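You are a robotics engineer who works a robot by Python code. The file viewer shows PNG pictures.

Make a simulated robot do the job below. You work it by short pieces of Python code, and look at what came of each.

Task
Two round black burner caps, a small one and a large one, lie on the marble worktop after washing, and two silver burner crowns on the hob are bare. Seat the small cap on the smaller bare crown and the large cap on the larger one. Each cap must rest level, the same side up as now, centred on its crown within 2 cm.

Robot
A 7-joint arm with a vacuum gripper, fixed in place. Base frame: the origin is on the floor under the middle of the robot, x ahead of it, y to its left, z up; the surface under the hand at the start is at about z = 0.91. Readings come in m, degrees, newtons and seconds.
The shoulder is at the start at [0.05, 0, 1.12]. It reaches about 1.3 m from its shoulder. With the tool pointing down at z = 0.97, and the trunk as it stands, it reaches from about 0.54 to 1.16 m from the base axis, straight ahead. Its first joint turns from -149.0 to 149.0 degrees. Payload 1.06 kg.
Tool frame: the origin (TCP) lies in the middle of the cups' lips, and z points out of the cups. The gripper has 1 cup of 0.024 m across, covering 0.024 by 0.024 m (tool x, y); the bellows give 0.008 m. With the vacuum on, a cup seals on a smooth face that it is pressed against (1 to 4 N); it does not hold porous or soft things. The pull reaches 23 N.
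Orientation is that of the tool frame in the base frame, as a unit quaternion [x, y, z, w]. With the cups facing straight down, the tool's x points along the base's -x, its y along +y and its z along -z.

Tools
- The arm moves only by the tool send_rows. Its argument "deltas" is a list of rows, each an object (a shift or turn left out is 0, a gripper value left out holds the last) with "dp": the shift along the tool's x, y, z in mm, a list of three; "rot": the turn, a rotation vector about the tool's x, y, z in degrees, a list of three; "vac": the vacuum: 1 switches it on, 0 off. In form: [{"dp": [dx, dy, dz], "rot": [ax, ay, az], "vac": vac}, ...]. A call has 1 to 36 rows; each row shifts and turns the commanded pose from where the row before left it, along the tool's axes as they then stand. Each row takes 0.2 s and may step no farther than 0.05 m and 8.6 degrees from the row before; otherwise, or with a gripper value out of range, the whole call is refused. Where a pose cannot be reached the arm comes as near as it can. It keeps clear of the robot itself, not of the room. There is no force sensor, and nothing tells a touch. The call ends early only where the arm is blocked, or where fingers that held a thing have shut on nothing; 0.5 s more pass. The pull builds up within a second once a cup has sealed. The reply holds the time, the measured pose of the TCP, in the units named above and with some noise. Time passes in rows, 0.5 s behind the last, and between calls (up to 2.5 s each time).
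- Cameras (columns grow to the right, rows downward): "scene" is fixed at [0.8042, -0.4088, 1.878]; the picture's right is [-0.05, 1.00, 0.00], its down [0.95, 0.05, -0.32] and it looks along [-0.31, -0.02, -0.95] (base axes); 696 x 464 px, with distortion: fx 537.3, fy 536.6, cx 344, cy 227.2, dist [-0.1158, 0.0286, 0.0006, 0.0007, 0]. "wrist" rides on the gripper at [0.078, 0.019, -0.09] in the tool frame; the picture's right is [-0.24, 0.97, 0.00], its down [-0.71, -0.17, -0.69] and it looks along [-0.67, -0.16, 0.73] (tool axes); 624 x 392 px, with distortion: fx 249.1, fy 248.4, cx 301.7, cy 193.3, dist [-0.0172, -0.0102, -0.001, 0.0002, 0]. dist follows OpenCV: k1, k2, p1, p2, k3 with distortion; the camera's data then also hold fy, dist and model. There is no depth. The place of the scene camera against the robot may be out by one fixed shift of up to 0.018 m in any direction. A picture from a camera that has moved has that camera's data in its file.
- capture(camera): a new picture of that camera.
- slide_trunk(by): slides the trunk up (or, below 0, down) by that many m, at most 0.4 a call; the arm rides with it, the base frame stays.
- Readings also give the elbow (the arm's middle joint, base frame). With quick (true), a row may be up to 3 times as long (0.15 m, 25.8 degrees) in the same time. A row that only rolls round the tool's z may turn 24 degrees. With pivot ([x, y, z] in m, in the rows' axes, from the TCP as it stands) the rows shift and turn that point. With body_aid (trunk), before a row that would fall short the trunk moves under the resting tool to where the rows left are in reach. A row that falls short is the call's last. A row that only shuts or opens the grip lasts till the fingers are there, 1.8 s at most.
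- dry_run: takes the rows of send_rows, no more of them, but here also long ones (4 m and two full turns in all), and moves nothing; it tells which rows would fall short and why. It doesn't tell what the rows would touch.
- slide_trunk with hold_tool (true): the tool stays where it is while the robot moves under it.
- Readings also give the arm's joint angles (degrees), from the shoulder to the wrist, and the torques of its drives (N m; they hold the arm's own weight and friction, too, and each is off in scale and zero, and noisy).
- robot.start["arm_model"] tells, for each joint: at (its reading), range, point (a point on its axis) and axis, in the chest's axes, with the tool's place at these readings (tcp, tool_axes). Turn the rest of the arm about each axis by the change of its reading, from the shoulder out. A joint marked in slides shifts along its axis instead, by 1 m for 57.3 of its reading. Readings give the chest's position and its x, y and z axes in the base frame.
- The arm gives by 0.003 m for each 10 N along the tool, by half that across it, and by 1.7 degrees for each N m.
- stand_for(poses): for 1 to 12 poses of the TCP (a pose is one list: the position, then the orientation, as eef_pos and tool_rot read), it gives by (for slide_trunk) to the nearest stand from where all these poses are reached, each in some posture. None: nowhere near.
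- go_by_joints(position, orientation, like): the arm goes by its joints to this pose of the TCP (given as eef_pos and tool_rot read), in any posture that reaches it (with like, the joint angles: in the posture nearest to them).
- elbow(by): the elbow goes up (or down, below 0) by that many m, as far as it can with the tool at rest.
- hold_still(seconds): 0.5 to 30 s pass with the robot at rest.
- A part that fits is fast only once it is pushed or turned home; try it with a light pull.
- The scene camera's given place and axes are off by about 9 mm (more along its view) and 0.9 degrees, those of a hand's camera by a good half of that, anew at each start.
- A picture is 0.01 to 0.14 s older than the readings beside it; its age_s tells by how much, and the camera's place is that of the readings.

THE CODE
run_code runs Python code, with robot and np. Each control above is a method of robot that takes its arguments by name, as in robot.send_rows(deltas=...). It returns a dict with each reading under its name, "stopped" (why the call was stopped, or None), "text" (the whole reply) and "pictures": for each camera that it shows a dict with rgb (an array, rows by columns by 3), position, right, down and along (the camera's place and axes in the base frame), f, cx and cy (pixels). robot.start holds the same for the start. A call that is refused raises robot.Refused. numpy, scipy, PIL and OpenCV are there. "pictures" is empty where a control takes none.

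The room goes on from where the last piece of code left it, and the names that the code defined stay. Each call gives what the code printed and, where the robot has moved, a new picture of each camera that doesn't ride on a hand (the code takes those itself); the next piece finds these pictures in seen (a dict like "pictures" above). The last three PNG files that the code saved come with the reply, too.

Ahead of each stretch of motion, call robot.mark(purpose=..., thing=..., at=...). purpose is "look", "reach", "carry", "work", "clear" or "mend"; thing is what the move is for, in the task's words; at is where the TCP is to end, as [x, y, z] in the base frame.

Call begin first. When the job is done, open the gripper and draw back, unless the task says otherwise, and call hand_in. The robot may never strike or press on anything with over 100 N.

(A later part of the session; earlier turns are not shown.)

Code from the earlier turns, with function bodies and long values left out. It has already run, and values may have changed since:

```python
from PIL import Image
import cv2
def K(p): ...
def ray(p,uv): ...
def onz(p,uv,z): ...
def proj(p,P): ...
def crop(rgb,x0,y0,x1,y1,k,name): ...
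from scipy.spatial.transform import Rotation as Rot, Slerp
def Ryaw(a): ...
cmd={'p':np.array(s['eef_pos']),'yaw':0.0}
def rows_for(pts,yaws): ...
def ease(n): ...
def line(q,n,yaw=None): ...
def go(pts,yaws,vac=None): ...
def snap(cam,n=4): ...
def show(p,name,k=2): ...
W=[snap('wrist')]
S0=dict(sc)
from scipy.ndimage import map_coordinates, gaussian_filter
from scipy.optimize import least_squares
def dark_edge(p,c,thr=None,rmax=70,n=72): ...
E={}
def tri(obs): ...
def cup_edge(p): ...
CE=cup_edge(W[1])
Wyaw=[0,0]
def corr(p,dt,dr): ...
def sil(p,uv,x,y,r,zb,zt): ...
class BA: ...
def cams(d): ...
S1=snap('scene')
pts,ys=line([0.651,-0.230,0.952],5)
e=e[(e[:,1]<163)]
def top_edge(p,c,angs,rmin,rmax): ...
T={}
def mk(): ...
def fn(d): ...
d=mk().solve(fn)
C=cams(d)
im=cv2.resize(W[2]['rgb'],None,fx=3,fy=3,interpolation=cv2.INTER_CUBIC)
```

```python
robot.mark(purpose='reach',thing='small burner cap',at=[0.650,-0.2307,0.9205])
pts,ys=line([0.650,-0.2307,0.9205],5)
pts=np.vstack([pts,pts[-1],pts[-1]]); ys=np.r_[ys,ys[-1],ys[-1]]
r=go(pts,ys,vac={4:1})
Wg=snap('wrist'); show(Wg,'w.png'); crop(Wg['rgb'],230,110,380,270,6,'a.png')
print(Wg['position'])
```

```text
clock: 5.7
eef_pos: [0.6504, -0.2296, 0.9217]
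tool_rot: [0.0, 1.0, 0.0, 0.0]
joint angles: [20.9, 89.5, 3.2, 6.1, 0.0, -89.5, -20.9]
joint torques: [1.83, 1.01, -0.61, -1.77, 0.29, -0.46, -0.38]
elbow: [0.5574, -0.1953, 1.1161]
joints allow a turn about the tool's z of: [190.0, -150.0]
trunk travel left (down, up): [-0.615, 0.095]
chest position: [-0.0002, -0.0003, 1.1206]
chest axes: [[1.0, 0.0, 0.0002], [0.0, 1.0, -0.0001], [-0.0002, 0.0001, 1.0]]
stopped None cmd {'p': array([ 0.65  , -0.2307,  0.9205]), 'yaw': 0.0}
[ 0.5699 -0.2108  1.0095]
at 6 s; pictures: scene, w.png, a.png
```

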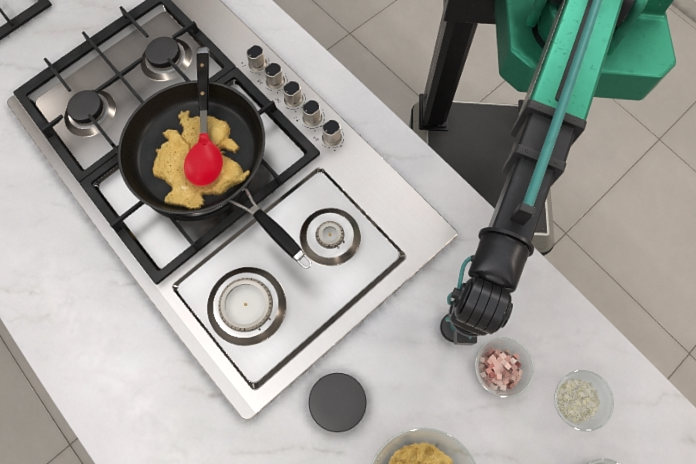

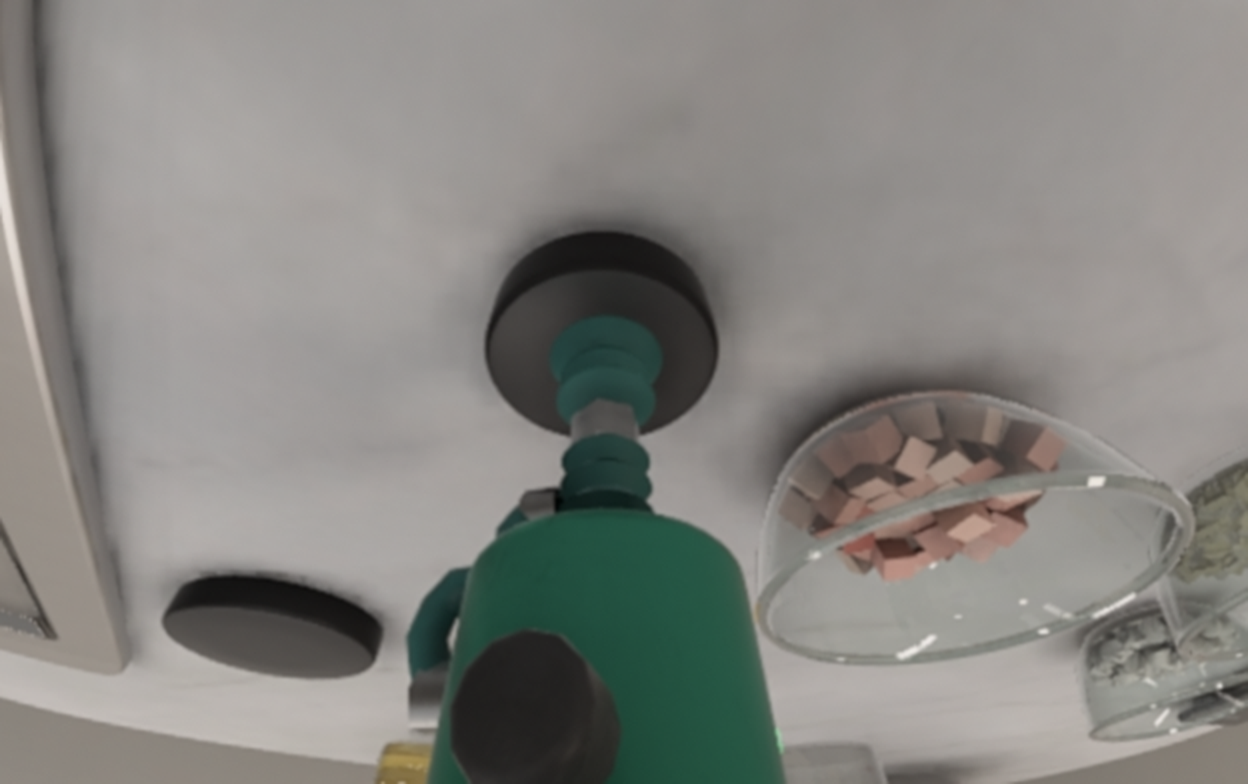

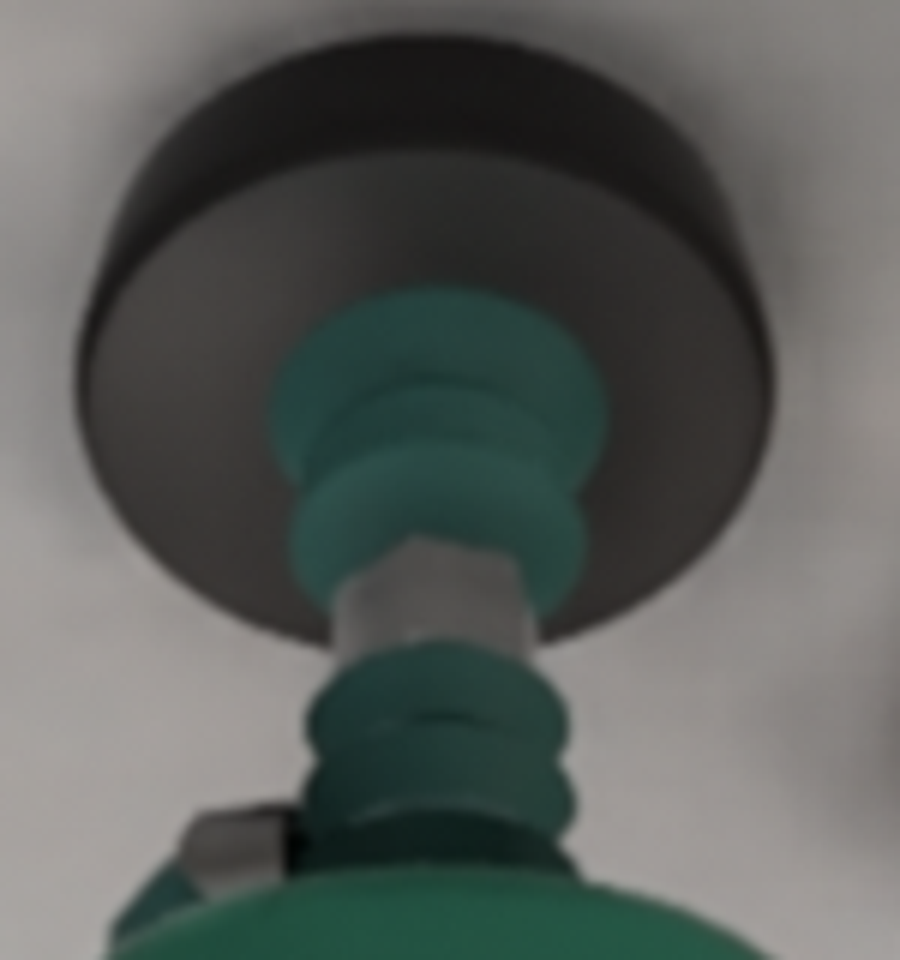

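```python
robot.mark(purpose='carry',thing='small burner cap',at=[0.502,-0.464,0.95])
pts,ys=line([0.648,-0.234,0.975],5)
r=go(pts,ys)
Wh=snap('wrist'); show(Wh,'w.png'); crop(Wh['rgb'],230,110,380,270,6,'a.png')
```

```text
clock: 7.1
eef_pos: [0.6494, -0.234, 0.9736]
tool_rot: [0.0, 1.0, 0.0, -0.001]
joint angles: [21.3, 94.2, 3.3, 6.1, 0.0, -94.2, -21.3]
joint torques: [0.79, 4.19, 0.37, -0.25, -0.02, -0.41, -0.23]
elbow: [0.554, -0.1973, 1.1595]
joints allow a turn about the tool's z of: [190.0, -150.0]
trunk travel left (down, up): [-0.615, 0.095]
chest position: [-0.0001, -0.0004, 1.1206]
chest axes: [[1.0, 0.0, 0.0], [0.0, 1.0, 0.0], [0.0, 0.0, 1.0]]
stopped None cmd {'p': array([ 0.648, -0.234,  0.975]), 'yaw': 0.0}
at 7 s; pictures: scene, w.png, a.png
```

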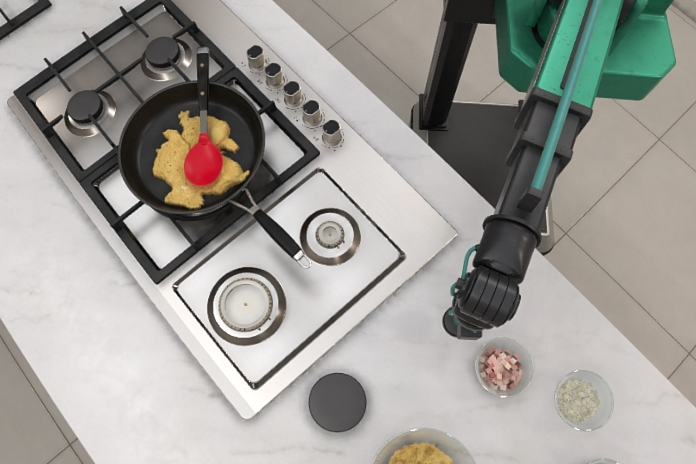

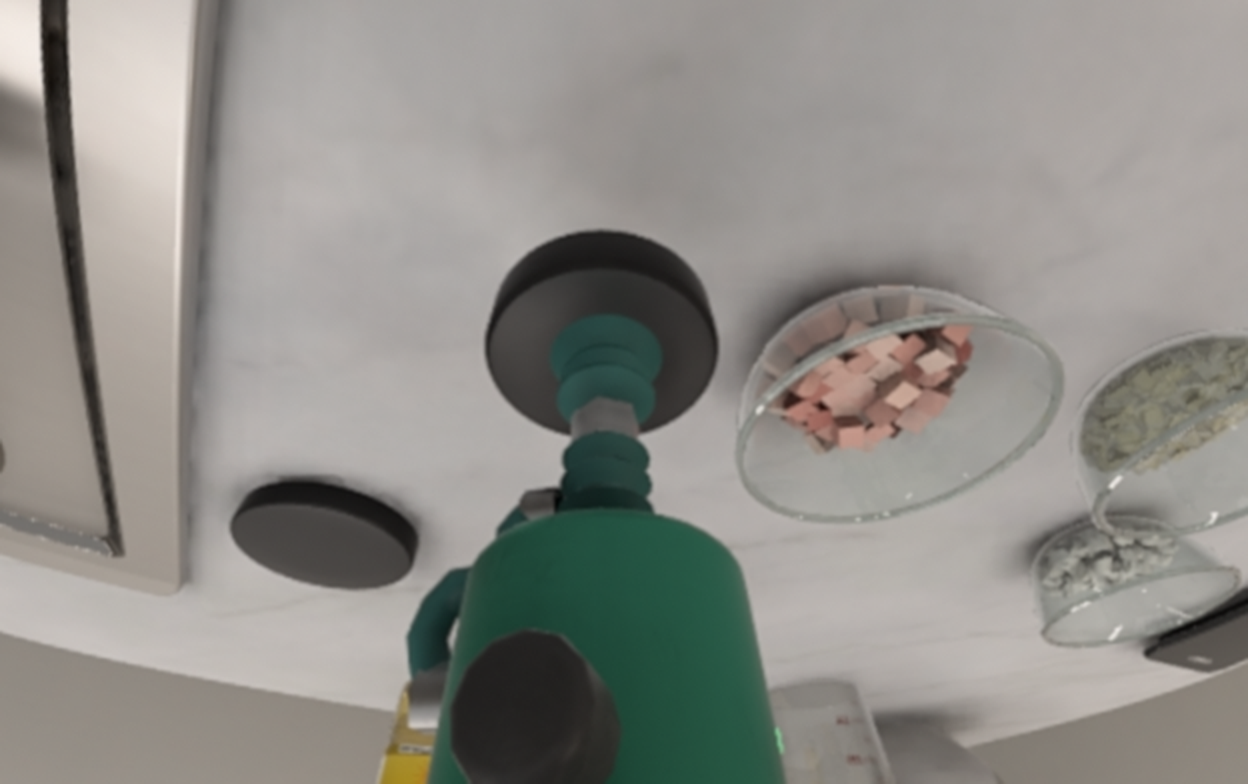

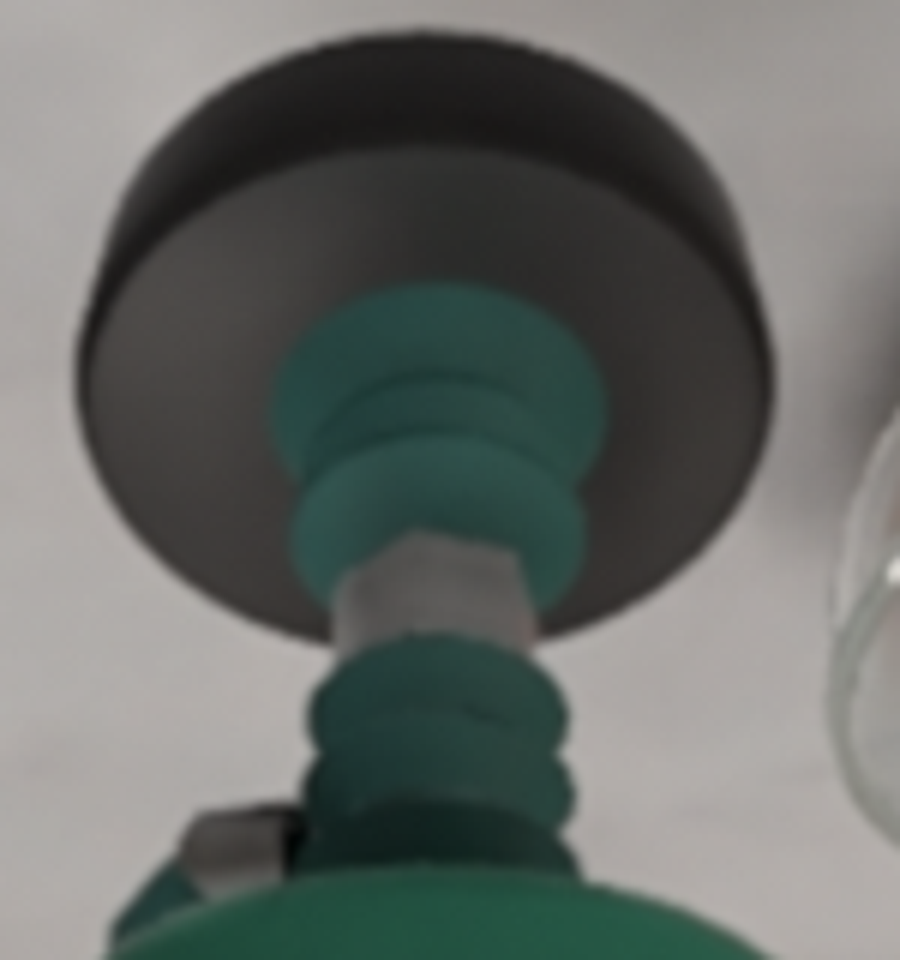

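```python
print(onz(C['S0'],[(329.5,233.5),(245,304)],0.935))
robot.mark(purpose='carry',thing='small burner cap',at=[0.502,-0.464,0.95])
pts,ys=line([0.500,-0.445,1.025],12,yaw=15)
e=ease(12); pts[:,2]=0.975+(1.025-0.975)*np.sin(np.pi/2*np.minimum(1,np.arange(1,13)/8))
print(robot.dry_run(deltas=rows_for(pts,ys))['text'])
r=go(pts,ys)
W.append(snap('wrist')); Wyaw.append(15); show(W[-1],'w.png')
```

```text
[[ 0.49539084 -0.46341195  0.935     ]
 [ 0.63447275 -0.60311772  0.935     ]]
every row is in reach
clock: 9.8
eef_pos: [0.5015, -0.4455, 1.0235]
tool_rot: [-0.129, 0.992, 0.001, 0.001]
joint angles: [44.6, 98.7, 3.3, 5.9, 0.1, -98.8, -59.5]
joint torques: [1.34, 2.84, 1.46, -1.07, 0.11, -0.14, -0.26]
elbow: [0.4322, -0.3758, 1.2034]
joints allow a turn about the tool's z of: [230.0, -110.0]
trunk travel left (down, up): [-0.615, 0.095]
chest position: [-0.0, -0.0004, 1.1206]
chest axes: [[1.0, 0.0, 0.0], [0.0, 1.0, 0.0], [0.0, 0.0, 1.0]]
stopped None cmd {'p': array([ 0.5  , -0.445,  1.025]), 'yaw': 15.0}
at 10 s; pictures: scene, w.png
```

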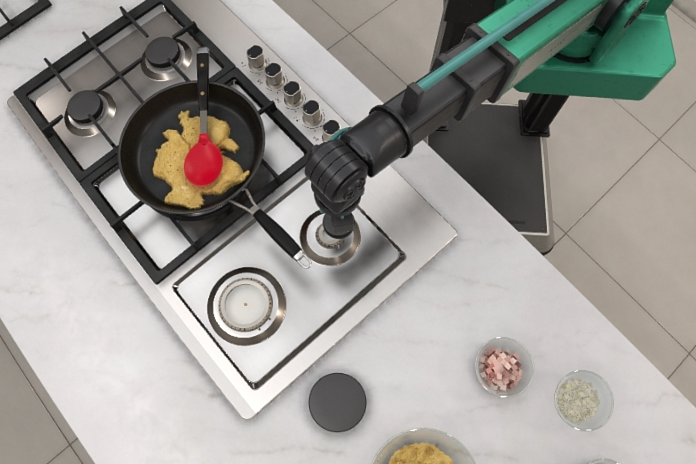

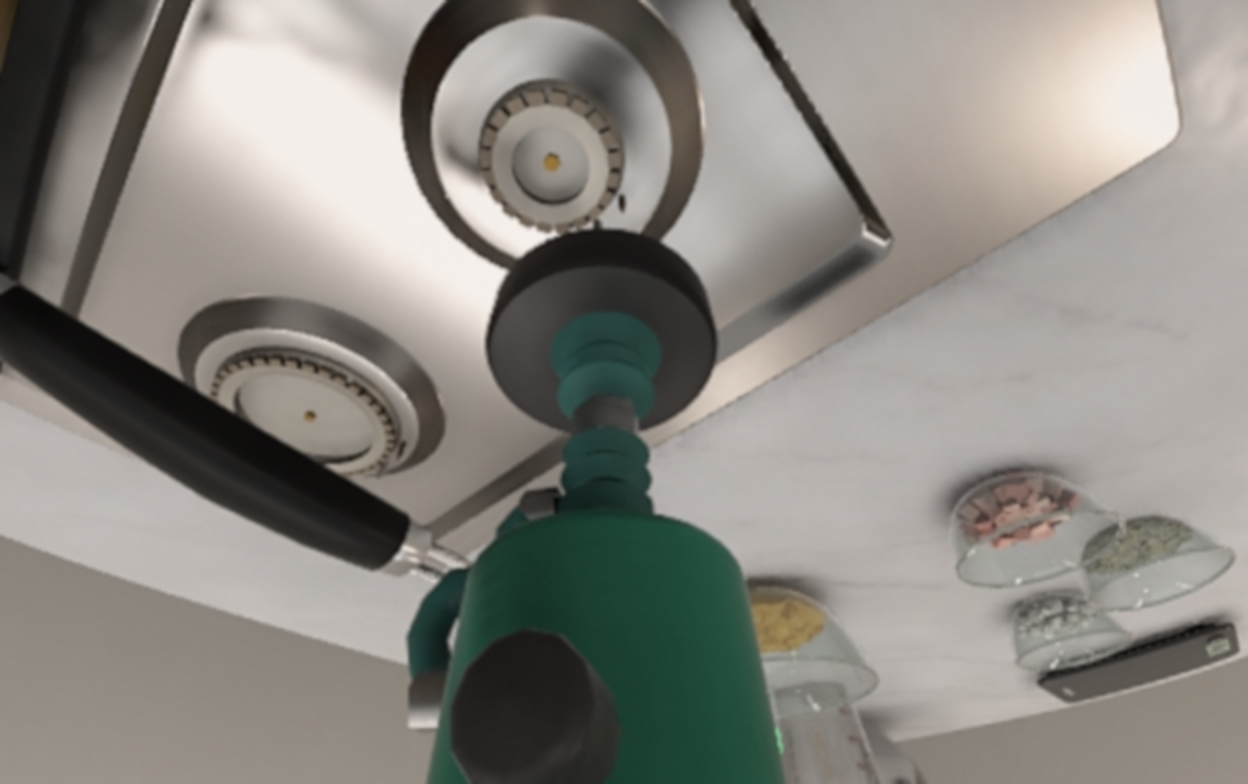

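```python
crop(W[3]['rgb'],190,0,370,150,7,'a.png'); crop(W[3]['rgb'],80,135,250,300,7,'b.png'); crop(S0['rgb'],285,200,375,275,14,'c.png')
def gold(p,c,r=6):
    x0,y0=int(c[0])-r,int(c[1])-r; a=p['rgb'][y0:y0+2*r+1,x0:x0+2*r+1].astype(float); w=a[:,:,0]-a[:,:,2]; w=np.clip(w-np.median(w)-0.3*(w.max()-np.median(w)),0,None)
    yy,xx=np.mgrid[:2*r+1,:2*r+1]; return np.array([x0+(w*xx).sum()/w.sum(),y0+(w*yy).sum()/w.sum()])
PT={'js':{'S0':gold(S0,(330,234),4),3:gold(W[3],(276,81),8)},'jl':{'S0':gold(S0,(245,304)),3:gold(W[3],(155,207))}}
print(PT)
d['pv3']=np.zeros(6); C=cams(d)
for n,o in PT.items(): print(n,tri([(C[v],u) for v,u in o.items()]))
print('handle',tri([(C['S0'],(190+750/7-.5,190+445/7-.5)),(C[3],(197,273))]))
print('hob corner',tri([(C['S0'],(457,234)),(C[3],(589,70))]))
```

```text
{'js': {'S0': array([329.53931545, 233.86586494]), 3: array([275.34253036,  81.23204811])}, 'jl': {'S0': array([244.88576609, 303.82547597]), 3: array([154.07232704, 208.29874214])}}
js (array([ 0.49232353, -0.46486717,  0.92374635]), [array([-0.6, -0.1]), array([1.4, 0.1])])
jl (array([ 0.63169705, -0.60663414,  0.9248434 ]), [array([-0.7, -0.4]), array([1.4, 0.2])])
handle (array([ 0.56538915, -0.50852073,  1.0381894 ]), [array([0.2, 0.1]), array([-0.5, -0. ])])
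hob corner (array([ 0.47650784, -0.22644647,  0.91815147]), [array([ 0.2, -0.2]), array([-0.9,  0.5])])
at 10 s; pictures: a.png, b.png, c.png
```

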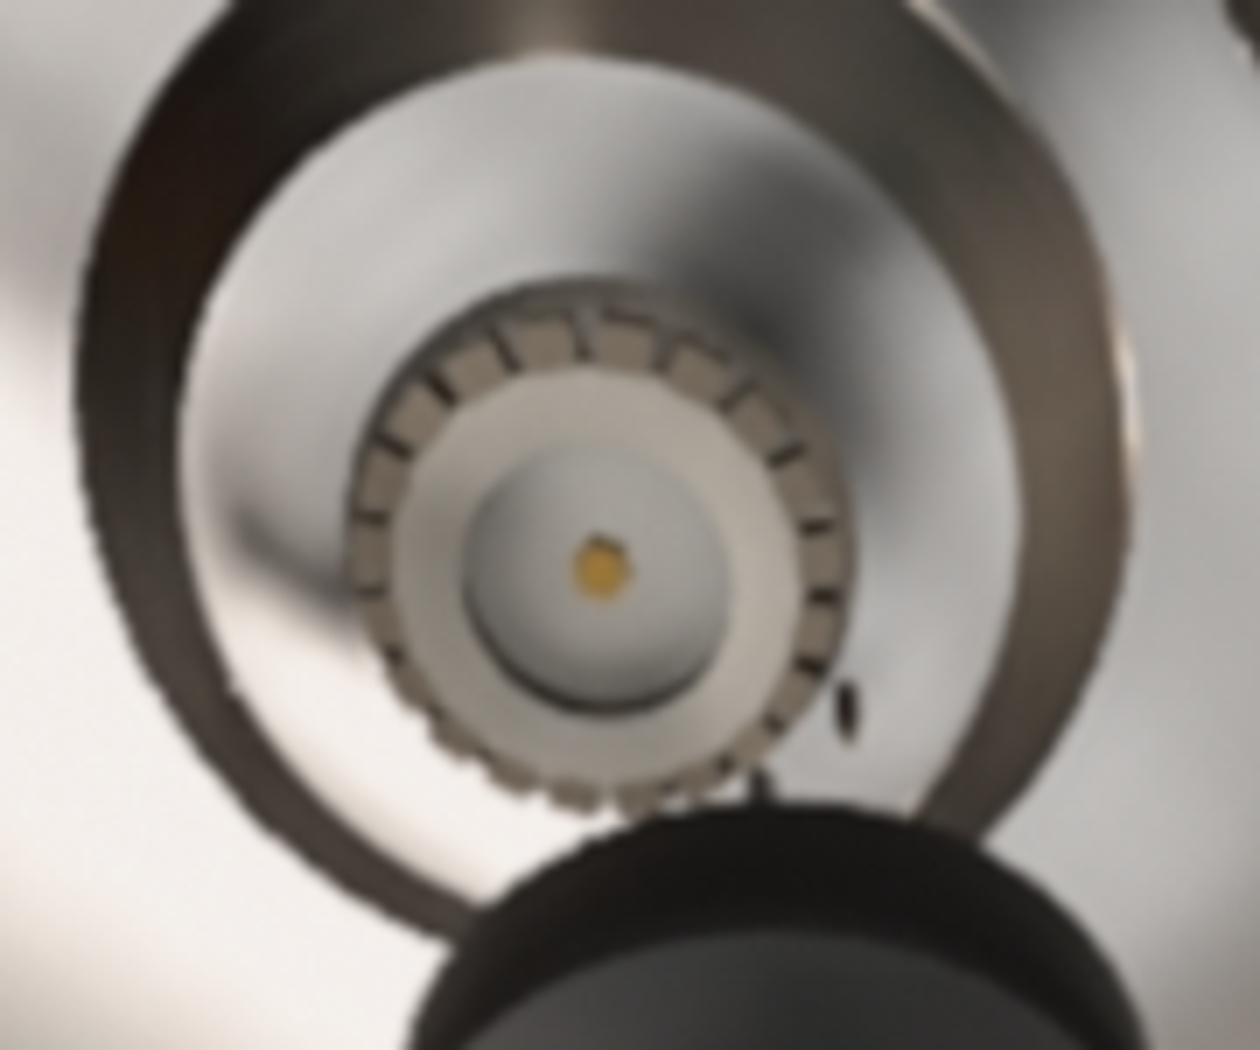

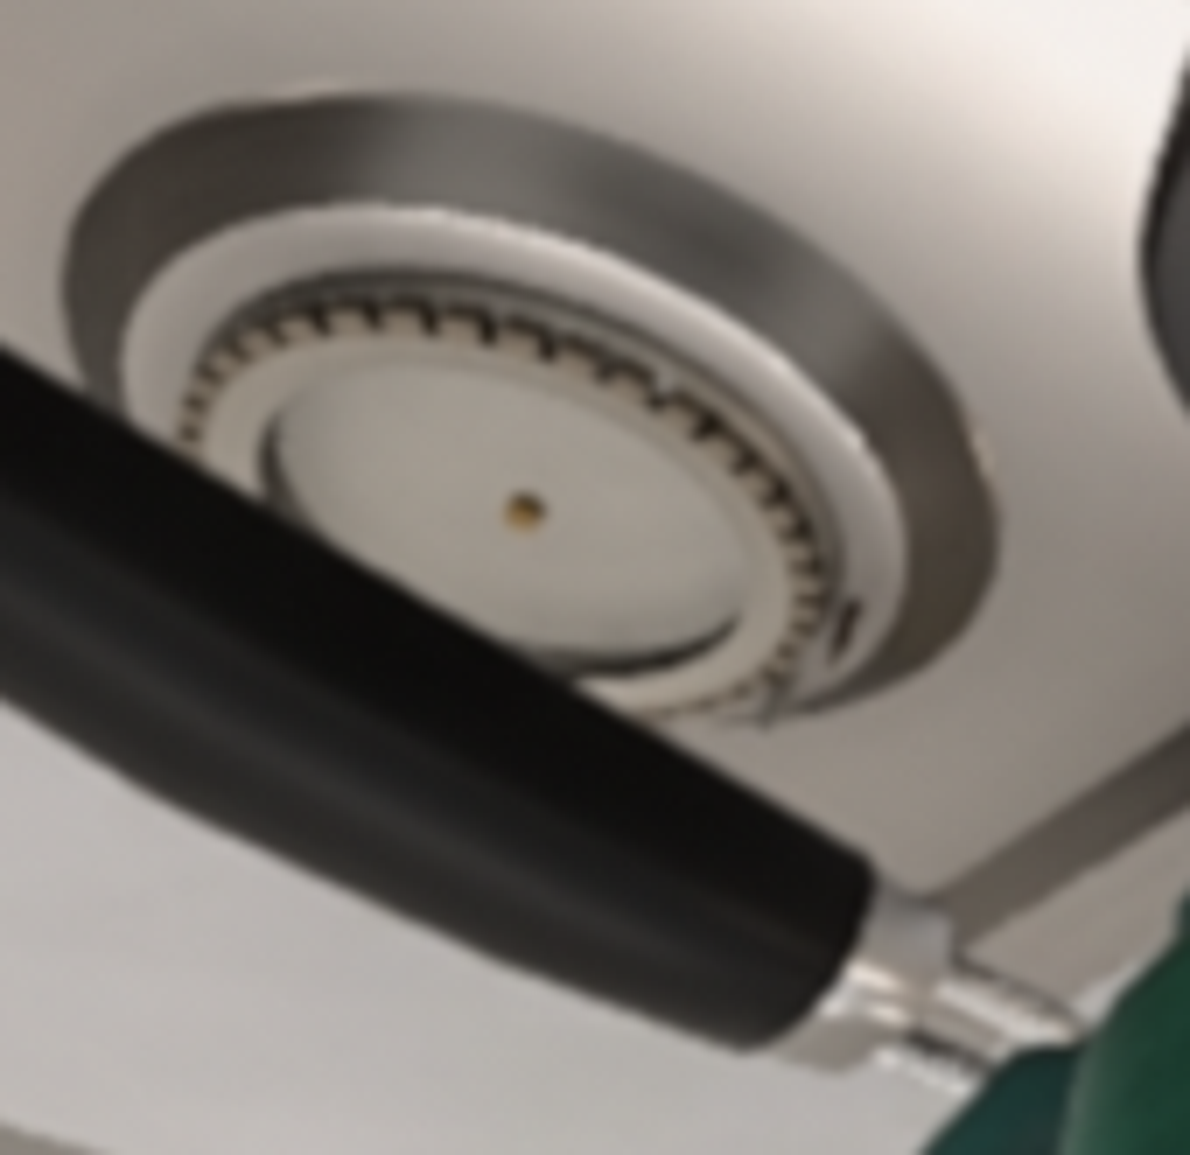

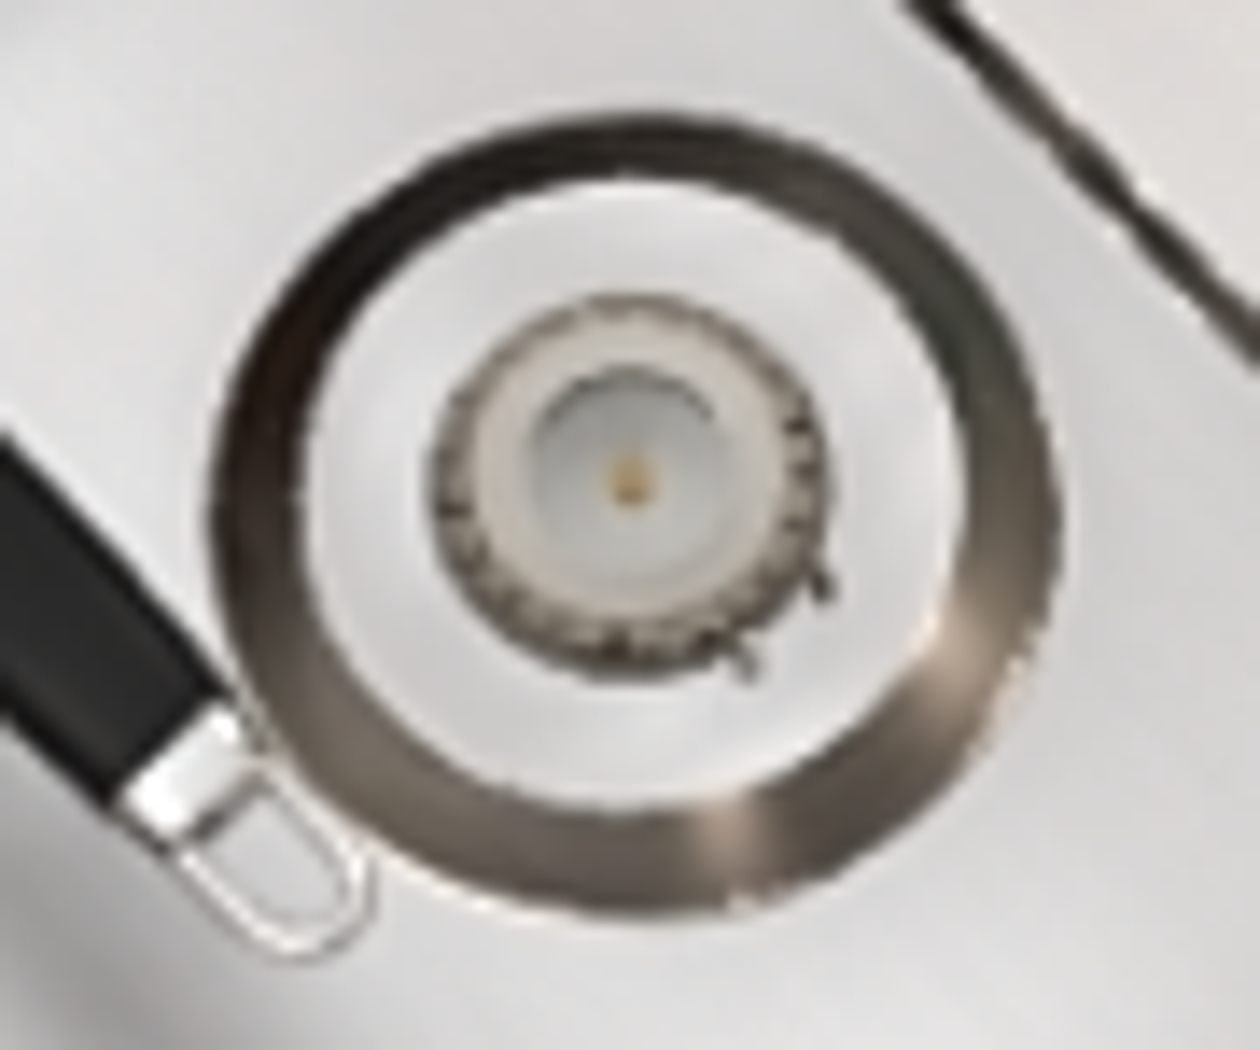

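```python
def cp(pts,x0,y0,k): return (np.array(pts,float)+.5)/k-.5+[x0,y0]
RG={('so',3):cp([(590,368),(480,392),(410,470),(391,560),(420,680),(500,760),(600,788),(700,765),(770,705),(802,590),(785,490),(720,415)],190,0,7),
('si',3):cp([(461,575),(600,717),(733,590),(595,443),(510,680),(690,685)],190,0,7),
('so','S0'):cp([(630,322),(470,470),(785,470),(630,622)],285,200,14),
('si','S0'):cp([(630,365),(526,468),(735,468),(630,572)],285,200,14),
('li',3):cp([(257,460),(275,410),(400,360),(560,385),(700,470),(755,570),(720,655),(610,680)],80,135,7),
('li','S0'):cp([(385,657),(241,800),(385,942),(529,800),(283,698)],190,190,7)}
mk0,fn0=mk,fn
def mk():
    b=mk0(); b.add('js',[.492,-.465,.924],[.03]*3); b.add('jl',[.632,-.607,.925],[.03]*3)
    b.add('zs',.927,.02); b.add('zl',.927,.02); b.add('so',.02,.02); b.add('si',.013,.02); b.add('li',.036,.02); b.add('lo',.043,.02)
    return b
def fn(d):
    o=fn0(d); C=cams(d)
    for n,ob in PT.items():
        for v,u in ob.items(): o[n,v]=(proj(C[v],d[n])[0]-u)/(.25 if v=='S0' else .5)
    for (n,v),uv in RG.items():
        j=d['j'+n[0]]; z=d['z'+n[0]][0]; o[n,v]=sil(C[v],uv,j[0],j[1],d[n][0],z,z)/.7
    return o
d=mk().solve(fn); C=cams(d)
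def held(p,r_,th,c,thr,keep,topangs,rr,rmax=120):
    e=dark_edge(p,c,thr,rmax=rmax); e=e[keep(e)]
    t=top_edge(p,c,topangs,*rr)
    o=least_squares(lambda x:np.r_[sil(C['T'],e,x[0],x[1],r_,x[2]-x[3],x[2]),sil(C['T'],t,x[0],x[1],r_-.0005,x[2],x[2])],[0,0,.003,th],loss='soft_l1',x_scale=.001)
    print('held x,y,ztop,thick',o.x.round(4),len(e),np.abs(o.fun).mean().round(2)); return o.x
kp=lambda e:(e[:,1]<205)
for p in (Wg,Wh): held(p,d['s'][2],.014,(301,170),90,kp,np.linspace(225,315,15),(30,52))
```

```text
st [-0.0023 -0.007  -0.0081] +- [0.0063 0.0058 0.0033]
sr [-0.0046  0.0098  0.0116] +- [0.0058 0.0067 0.0031]
wt [ 0.0067 -0.0019  0.0002] +- [0.0015 0.0005 0.0018]
wr [-0.0033 -0.0045  0.0011] +- [0.0027 0.0024 0.0033]
s [ 0.6504 -0.2311  0.0263  0.9235] +- [0.0015 0.0006 0.0002 0.0019]
l [ 0.7911 -0.4323  0.0488  0.9229] +- [0.0015 0.0009 0.0002 0.0019]
zb [0.9087] +- [0.0019]
cup [0.0124 0.0001] +- [0.0003 0.0007]
js [ 0.4928 -0.4654  0.9237] +- [0.0016 0.0007 0.0026]
jl [ 0.6333 -0.6075  0.9238] +- [0.0017 0.0009 0.0021]
zs [0.9292] +- [0.0025]
zl [0.9274] +- [0.0021]
so [0.0212] +- [0.0002]
si [0.0138] +- [0.0002]
li [0.0373] +- [0.0003]
lo [0.043] +- [0.02]
{('s', 'S0'): 0.18, ('l', 'S0'): 0.31, ('s', 1): 0.22, ('l', 1): 0.44, ('l', 0): 0.1, ('s', 2): 0.35, ('l', 2): 0.58, ('t', 's', 2): 0.4, ('t', 's', 1): 0.47, ('t', 'l', 1): 0.14, ('t', 'l', 2): 0.3, 'cup': 0.09, 'pos': 0.0, ('js', 'S0'): 0.15, ('js', 3): 0.19, ('jl', 'S0'): 0.13, ('jl', 3): 0.61, ('so', 3): 0.5, ('si', 3): 0.55, ('so', 'S0'): 0.41, ('si', 'S0'): 0.37, ('li', 3): 0.47, ('li', 'S0'): 0.35}
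held x,y,ztop,thick [ 0.0021 -0.0011  0.0045  0.0203] 51 1.21
held x,y,ztop,thick [ 0.0021 -0.0015  0.0038  0.0152] 51 0.58
at 10 s; pictures: none, as the robot has not moved
```

```python
hs=np.array([0.0021,-0.0014,0.0035])
def cap_now(p,yaw,h): return p['position']+Rot.from_euler('z',yaw,degrees=True).apply(np.array([0.078,-0.019,-0.09])+h)
print(W[3]['position'],cap_now(W[3],15,hs)+d['pv3'][:3]-cmd['p'])
robot.mark(purpose='carry',thing='small burner cap',at=[0.492,-0.4645,0.941])
pts,ys=line([0.4918,-0.4645,0.953],7)
e=ease(5); pts[:,:2]=cmd['p'][:2]+np.r_[e,1,1][:,None]*(pts[-1,:2]-cmd['p'][:2])
r=go(pts,ys)
W.append(snap('wrist')); Wyaw.append(15); show(W[-1],'w.png')
d['pv4']=np.zeros(6); C=cams(d)
def overlay(p,circs,name,box,k):
    im=cv2.resize(p['rgb'],None,fx=k,fy=k,interpolation=cv2.INTER_CUBIC)
    th=np.linspace(0,2*np.pi,60)
    for x,y,z,r_ in circs:
        for u in proj(p,np.stack([x+r_*np.cos(th),y+r_*np.sin(th),z+0*th],1)):
            cv2.circle(im,tuple(((u+.5)*k-.5).round().astype(int).tolist()),1,(255,0,0),-1)
    x0,y0,x1,y1=box; Image.fromarray(im[y0*k:y1*k,x0*k:x1*k]).save(name)
overlay(C[4],[(*d['js'][:2],d['zs'][0],d['so'][0])],'a.png',(180,40,420,250),5)
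print(cap_now(W[4],15,hs))
```

```text
[ 0.4197 -0.4481  1.1128] [ 0.00247561 -0.00181203  0.00122473]
clock: 11.5
eef_pos: [0.4925, -0.4637, 0.9531]
tool_rot: [-0.129, 0.992, 0.001, 0.0]
joint angles: [46.4, 92.3, 3.3, 5.9, 0.1, -92.4, -61.2]
joint torques: [1.72, 3.35, -0.59, -1.08, 0.2, -0.16, -0.24]
elbow: [0.4253, -0.3896, 1.1408]
joints allow a turn about the tool's z of: [230.0, -110.0]
trunk travel left (down, up): [-0.615, 0.095]
chest position: [-0.0, -0.0004, 1.1206]
chest axes: [[1.0, 0.0, 0.0], [0.0, 1.0, 0.0], [0.0, 0.0, 1.0]]
stopped None cmd {'p': array([ 0.4918, -0.4645,  0.953 ]), 'yaw': 15.0}
[ 0.49425057 -0.46437348  0.9546    ]
at 12 s; pictures: scene, w.png, a.png
```

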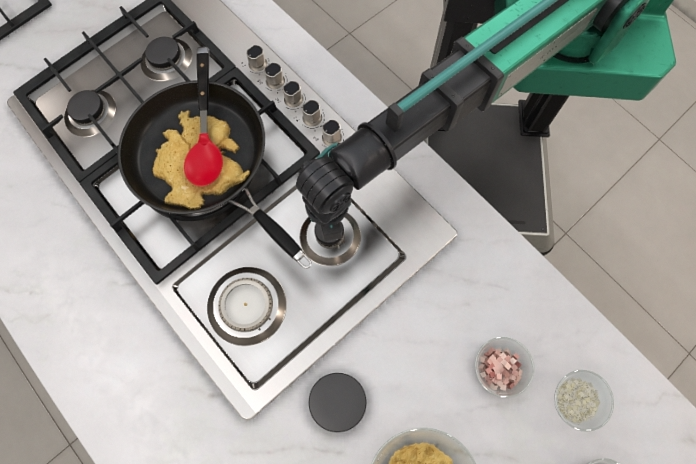

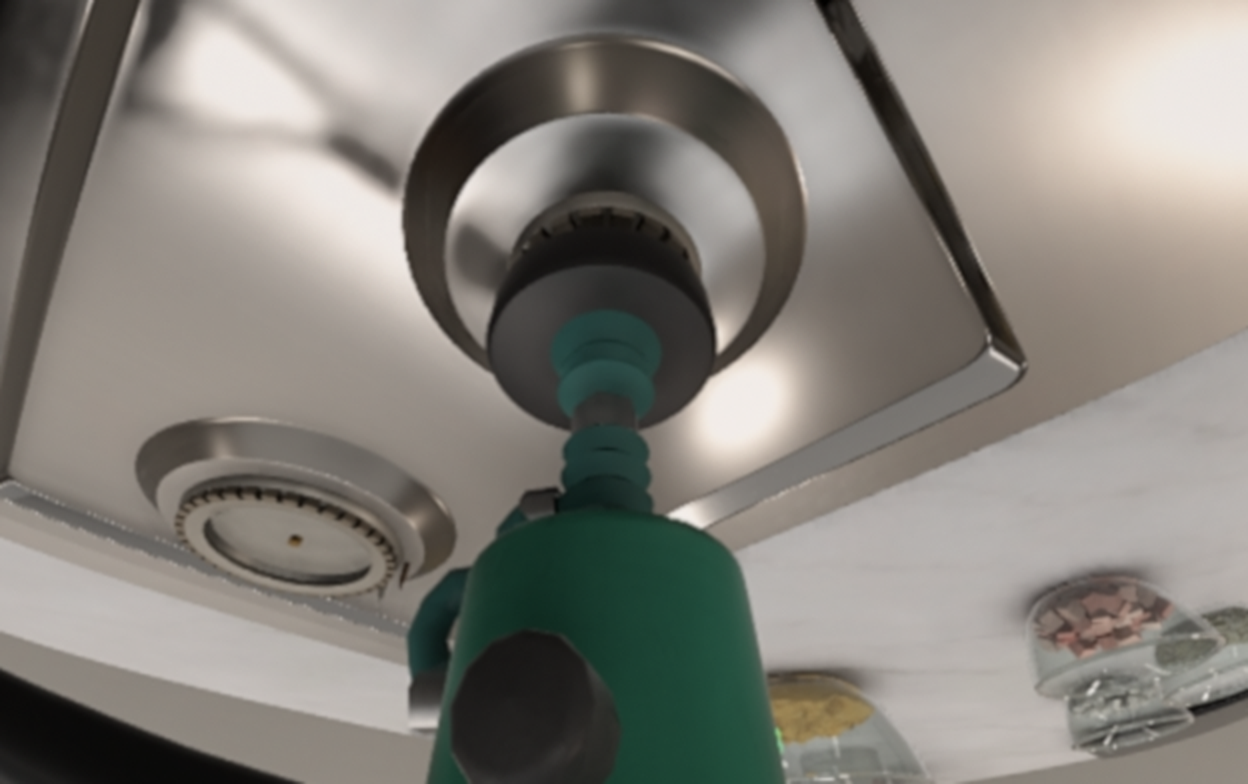

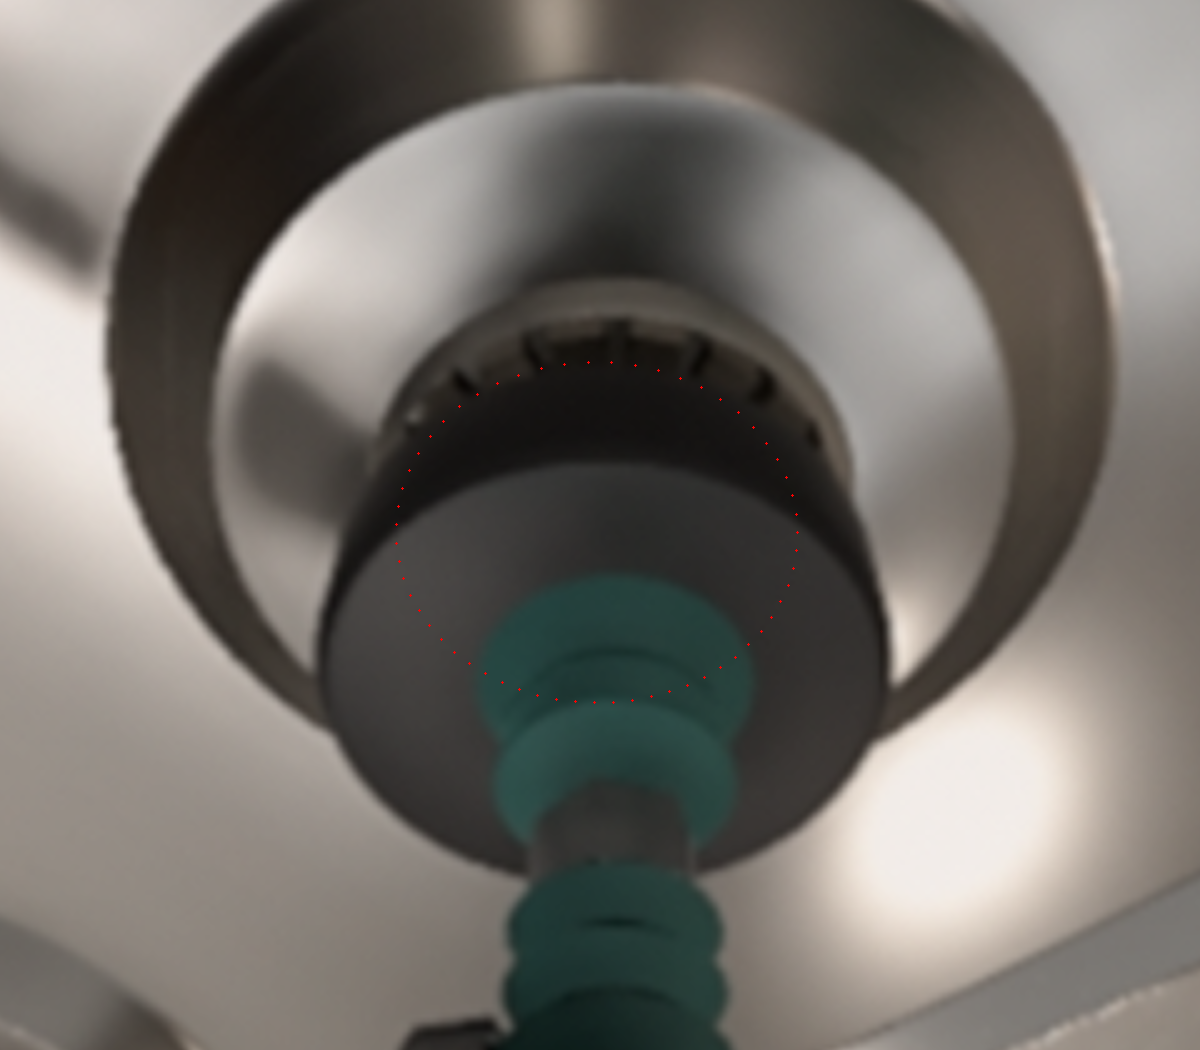

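```python
RG['sb',4]=cp([(620,83),(450,112),(300,210),(230,330),(213,450),(240,570),(300,660),(760,107),(900,200),(990,330),(1015,450),(985,580),(920,660)],180,40,5)
RG['sb',3]=cp([(560,54),(400,92),(270,195),(195,350),(180,470),(205,620),(300,775),(440,888),(720,82),(870,180),(985,350),(1022,520),(995,680),(930,795)],190,0,7)
RG['sb','S0']=cp([(630,178),(300,490),(968,490),(630,810),(400,265),(868,268),(865,722),(400,722)],285,200,14)
PT['jl'][4]=gold(W[4],(147,270))
mk1=mk
def mk():
    b=mk1(); b.add('sb',.044,.02); b.add('zf',.92,.02); b.add('lb',.06,.02); return b
def fn(d):
    o=fn0(d); C=cams(d)
    for n,ob in PT.items():
        for v,u in ob.items(): o[n,v]=(proj(C[v],d[n])[0]-u)/(.25 if v=='S0' else .5)
    for (n,v),uv in RG.items():
        j=d['j'+n[0]]; z=d['zf' if n[1]=='b' else 'z'+n[0]][0]; o[n,v]=sil(C[v],uv,j[0],j[1],d[n][0],z,z)/.7
    return o
d=mk().solve(fn); C=cams(d)
t=cp([(600,462),(480,482),(390,535),(730,488),(820,550),(318,670),(891,675),(350,775),(430,840),(500,868),(720,868),(800,828),(865,762)],180,40,5)
o=least_squares(lambda x:sil(C[4],t,x[0],x[1],d['s'][2]-.0003,x[2],x[2]),[.493,-.465,.955],x_scale=.001)
print('cap top',o.x,o.fun.round(1)); print('gap',o.x[2]-(d['s'][3]-d['zb'][0])-d['zs'][0],'offset',o.x[:2]-d['js'][:2])
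crop(W[4]['rgb'],60,200,240,310,7,'a.png')
```

```text
st [-0.0041 -0.0072 -0.0093] +- [0.006  0.0057 0.0032]
sr [-0.0041  0.0083  0.0109] +- [0.0057 0.0063 0.0027]
wt [ 0.0065 -0.0019  0.0004] +- [0.0014 0.0004 0.0018]
wr [-0.0031 -0.0046  0.0009] +- [0.0024 0.0023 0.0028]
s [ 0.6504 -0.231   0.0263  0.9237] +- [0.0015 0.0005 0.0002 0.0019]
l [ 0.7908 -0.432   0.0487  0.9233] +- [0.0014 0.0008 0.0002 0.0019]
zb [0.909] +- [0.0018]
cup [0.0124 0.0001] +- [0.0003 0.0007]
js [ 0.4931 -0.4646  0.924 ] +- [0.0015 0.0005 0.0022]
jl [ 0.6331 -0.6067  0.9243] +- [0.0015 0.0007 0.0019]
zs [0.9294] +- [0.0021]
zl [0.9277] +- [0.0019]
so [0.0212] +- [0.0002]
si [0.0137] +- [0.0002]
li [0.0372] +- [0.0003]
lo [0.043] +- [0.02]
sb [0.0441] +- [0.0003]
zf [0.9207] +- [0.002]
lb [0.06] +- [0.02]
{('s', 'S0'): 0.17, ('l', 'S0'): 0.31, ('s', 1): 0.22, ('l', 1): 0.44, ('l', 0): 0.09, ('s', 2): 0.34, ('l', 2): 0.58, ('t', 's', 2): 0.42, ('t', 's', 1): 0.47, ('t', 'l', 1): 0.14, ('t', 'l', 2): 0.29, 'cup': 0.09, 'pos': 0.0, ('js', 'S0'): 0.26, ('js', 3): 0.4, ('jl', 'S0'): 0.22, ('jl', 3): 0.47, ('jl', 4): 0.53, ('so', 3): 0.49, ('si', 3): 0.6, ('so', 'S0'): 0.42, ('si', 'S0'): 0.35, ('li', 3): 0.52, ('li', 'S0'): 0.36, ('sb', 4): 0.84, ('sb', 3): 0.49, ('sb', 'S0'): 0.26}
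cap top [ 0.49435503 -0.46531855  0.95263617] [-0.4 -0.1  0.  -0.7 -1.4  1.1  1.6  1.4 -0.6 -1.7 -0.5  0.1  1.2]
gap 0.008574976652857225 offset [ 0.00127345 -0.0006851 ]
at 12 s; pictures: a.png
```

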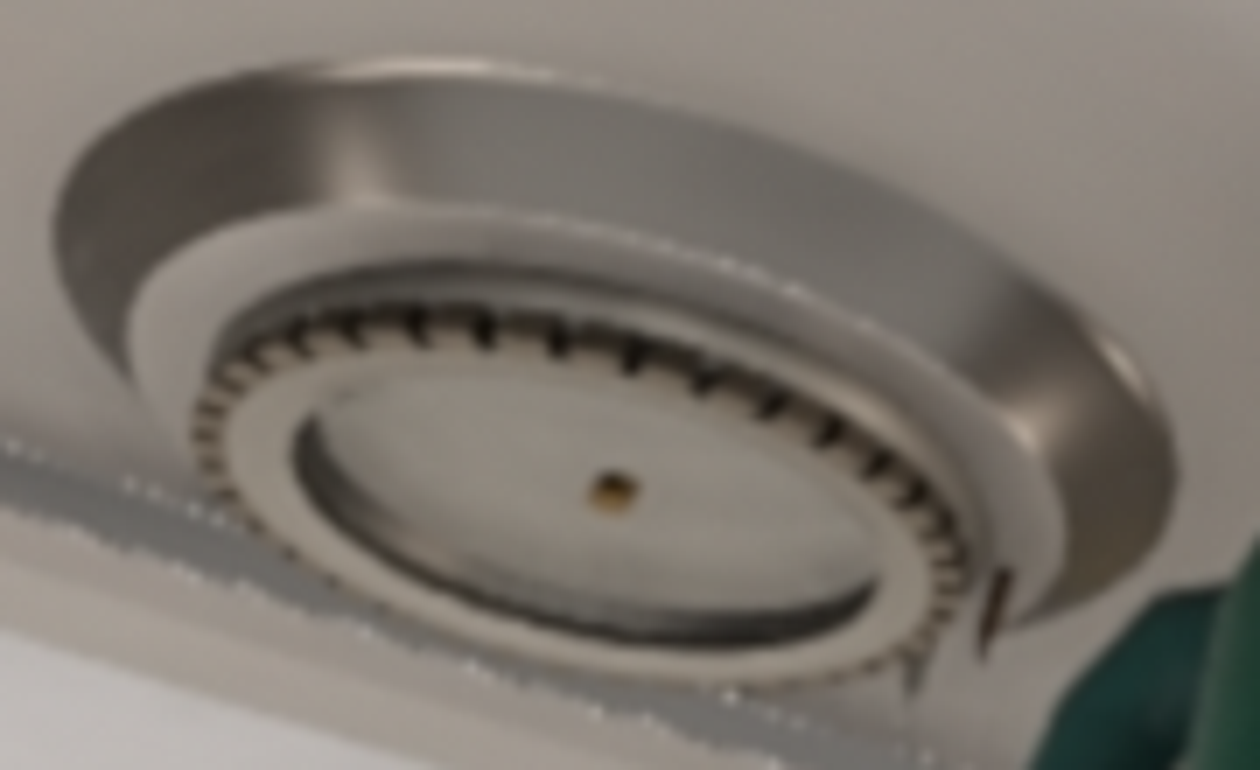

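```python
robot.mark(purpose='carry',thing='small burner cap',at=[0.491,-0.4638,0.9415])
pts,ys=line([0.491,-0.4638,0.9415],4)
r=go(pts,ys)
Wp=snap('wrist'); crop(Wp['rgb'],180,40,420,250,5,'a.png'); print(Wp['position'])
def cupy(p):
    a=p['rgb'][145:170,298:307].astype(float).mean(1); g=a[:,1]-a[:,0]; m=(g[:3].mean()+g[-5:].mean())/2; i=np.where(g>m)[0][0]
    return 145+i-1+(m-g[i-1])/(g[i]-g[i-1])
print([round(cupy(p),2) for p in (W[2],Wg,Wh,W[3],W[4],Wp)])
```

```text
clock: 12.5
eef_pos: [0.4907, -0.4625, 0.9435]
tool_rot: [-0.129, 0.992, 0.0, 0.0]
joint angles: [46.4, 91.4, 3.3, 5.9, -0.1, -91.5, -61.3]
joint torques: [2.18, -2.77, -0.07, -0.41, 0.0, -0.42, -0.26]
elbow: [0.422, -0.3891, 1.1357]
joints allow a turn about the tool's z of: [230.0, -110.0]
trunk travel left (down, up): [-0.615, 0.095]
chest position: [-0.0004, 0.0, 1.1208]
chest axes: [[1.0, 0.0001, 0.0004], [-0.0001, 1.0, -0.0004], [-0.0004, 0.0004, 1.0]]
stopped None cmd {'p': array([ 0.491 , -0.4638,  0.9415]), 'yaw': 15.0}
[ 0.4105 -0.4655  1.0319]
[np.float64(151.58), np.float64(157.24), np.float64(156.65), np.float64(155.11), np.float64(154.35), np.float64(154.39)]
at 13 s; pictures: scene, a.png
```

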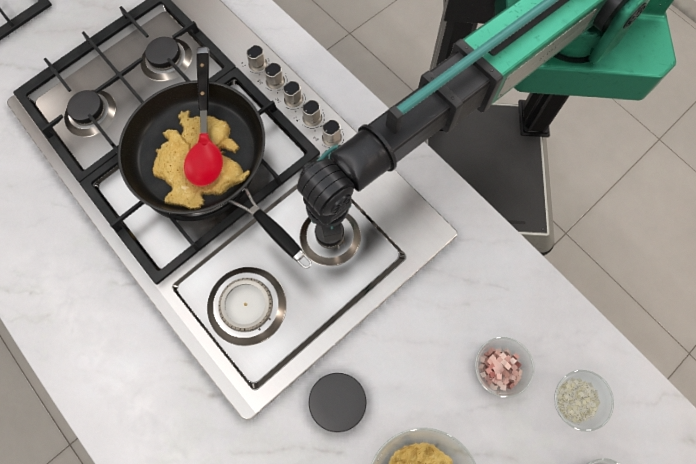

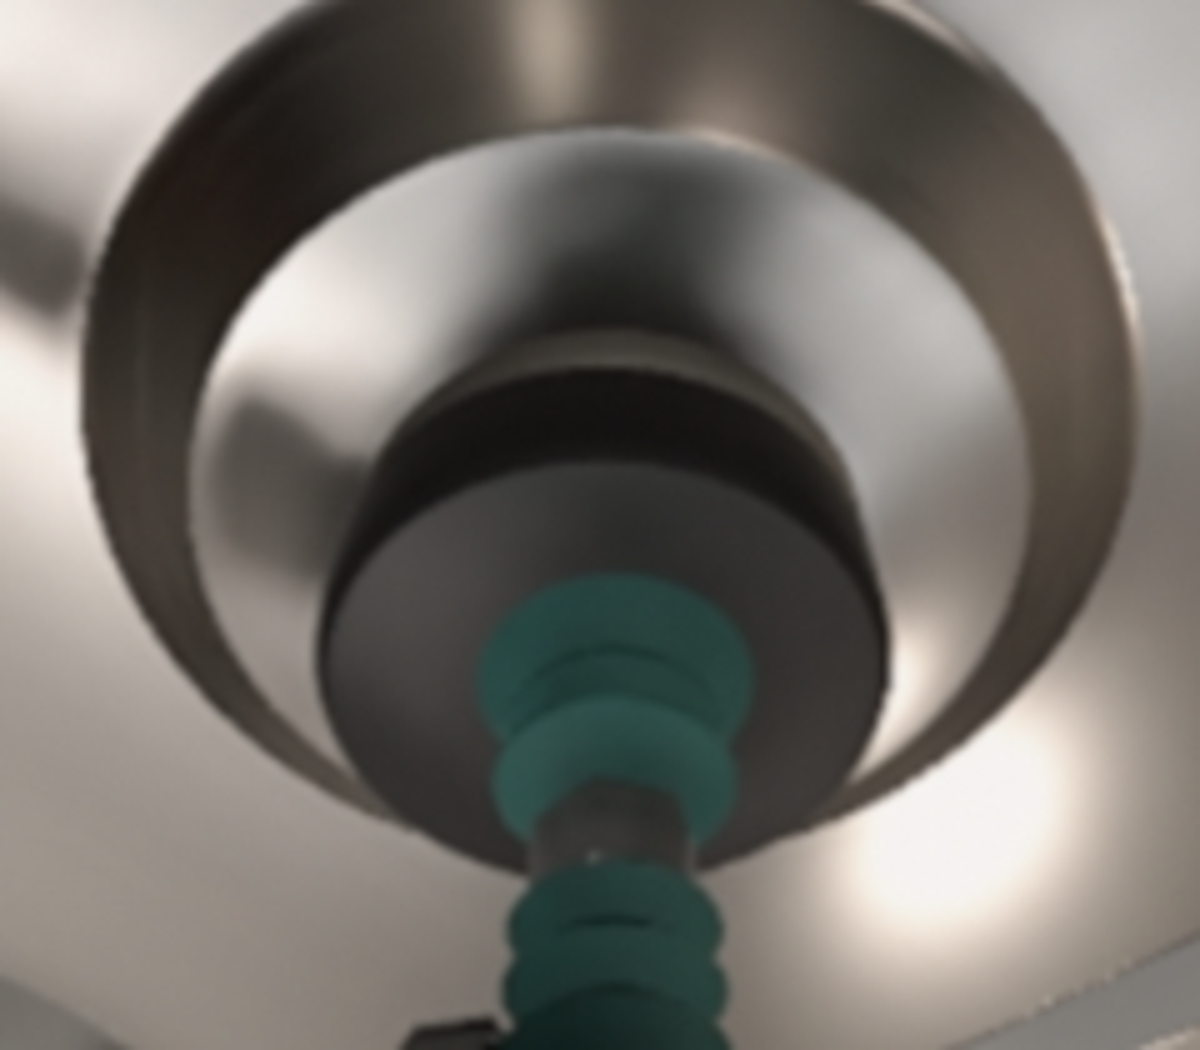

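```python
robot.mark(purpose='clear',thing='small burner cap',at=[0.491,-0.459,0.995])
p0=cmd['p'].copy()
pts,ys=line([0.491,-0.459,0.995],5)
pts[:,1]=p0[1]+np.array([0,0,.2,.6,1])*(-0.459-p0[1])
pts=np.vstack([p0,p0,p0,p0,pts]); ys=np.r_[[15]*4,ys]
r=go(pts,ys,vac={0:0})
W.append(snap('wrist')); Wyaw.append(15); show(W[-1],'w.png')
d['pv5']=np.zeros(6); C=cams(d)
overlay(C[5],[(*d['js'][:2],d['zs'][0]+.0147,d['s'][2]),(*d['js'][:2],d['zf'][0],d['sb'][0])],'a.png',(180,0,420,210),5)
print('pan',onz(C['S0'],[(192,147),(192,214),(119,155),(265,140),(140,197)],1.01))
print('handle',onz(C['S0'],[(308,267),(255,213)],1.04))
print('bowl',tri([(C['S0'],(420,428)),(C[0],(160,-10))]), onz(C['S0'],[(420,428),(375,462),(474,462)],.99))
```

```text
clock: 15.1
eef_pos: [0.4918, -0.4584, 0.9941]
tool_rot: [-0.13, 0.992, -0.001, 0.0]
joint angles: [46.1, 96.1, 3.4, 5.9, -0.1, -96.1, -61.0]
joint torques: [1.35, 17.04, 3.48, 2.24, -0.03, -0.21, -0.35]
elbow: [0.4242, -0.386, 1.1775]
joints allow a turn about the tool's z of: [230.0, -110.0]
trunk travel left (down, up): [-0.615, 0.095]
chest position: [-0.0001, -0.0004, 1.1206]
chest axes: [[1.0, 0.0, 0.0001], [0.0, 1.0, 0.0], [-0.0001, 0.0, 1.0]]
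stopped None cmd {'p': array([ 0.491, -0.459,  0.995]), 'yaw': 15.0}
pan [[ 0.37084412 -0.71994807  1.01      ]
 [ 0.49901335 -0.69952053  1.01      ]
 [ 0.39304737 -0.85337876  1.01      ]
 [ 0.35020348 -0.5887372   1.01      ]
 [ 0.47264869 -0.79783623  1.01      ]]
handle [[ 0.58814622 -0.48919516  1.04      ]
 [ 0.50174311 -0.58425826  1.04      ]]
bowl (array([ 0.82986595, -0.29631467,  0.96194369]), [array([-0.5,  3.4]), array([-2.6, -7.1])]) [[ 0.82381072 -0.2993905   0.99      ]
 [ 0.87791585 -0.36705128  0.99      ]
 [ 0.87068741 -0.21461035  0.99      ]]
at 15 s; pictures: scene, w.png, a.png
```

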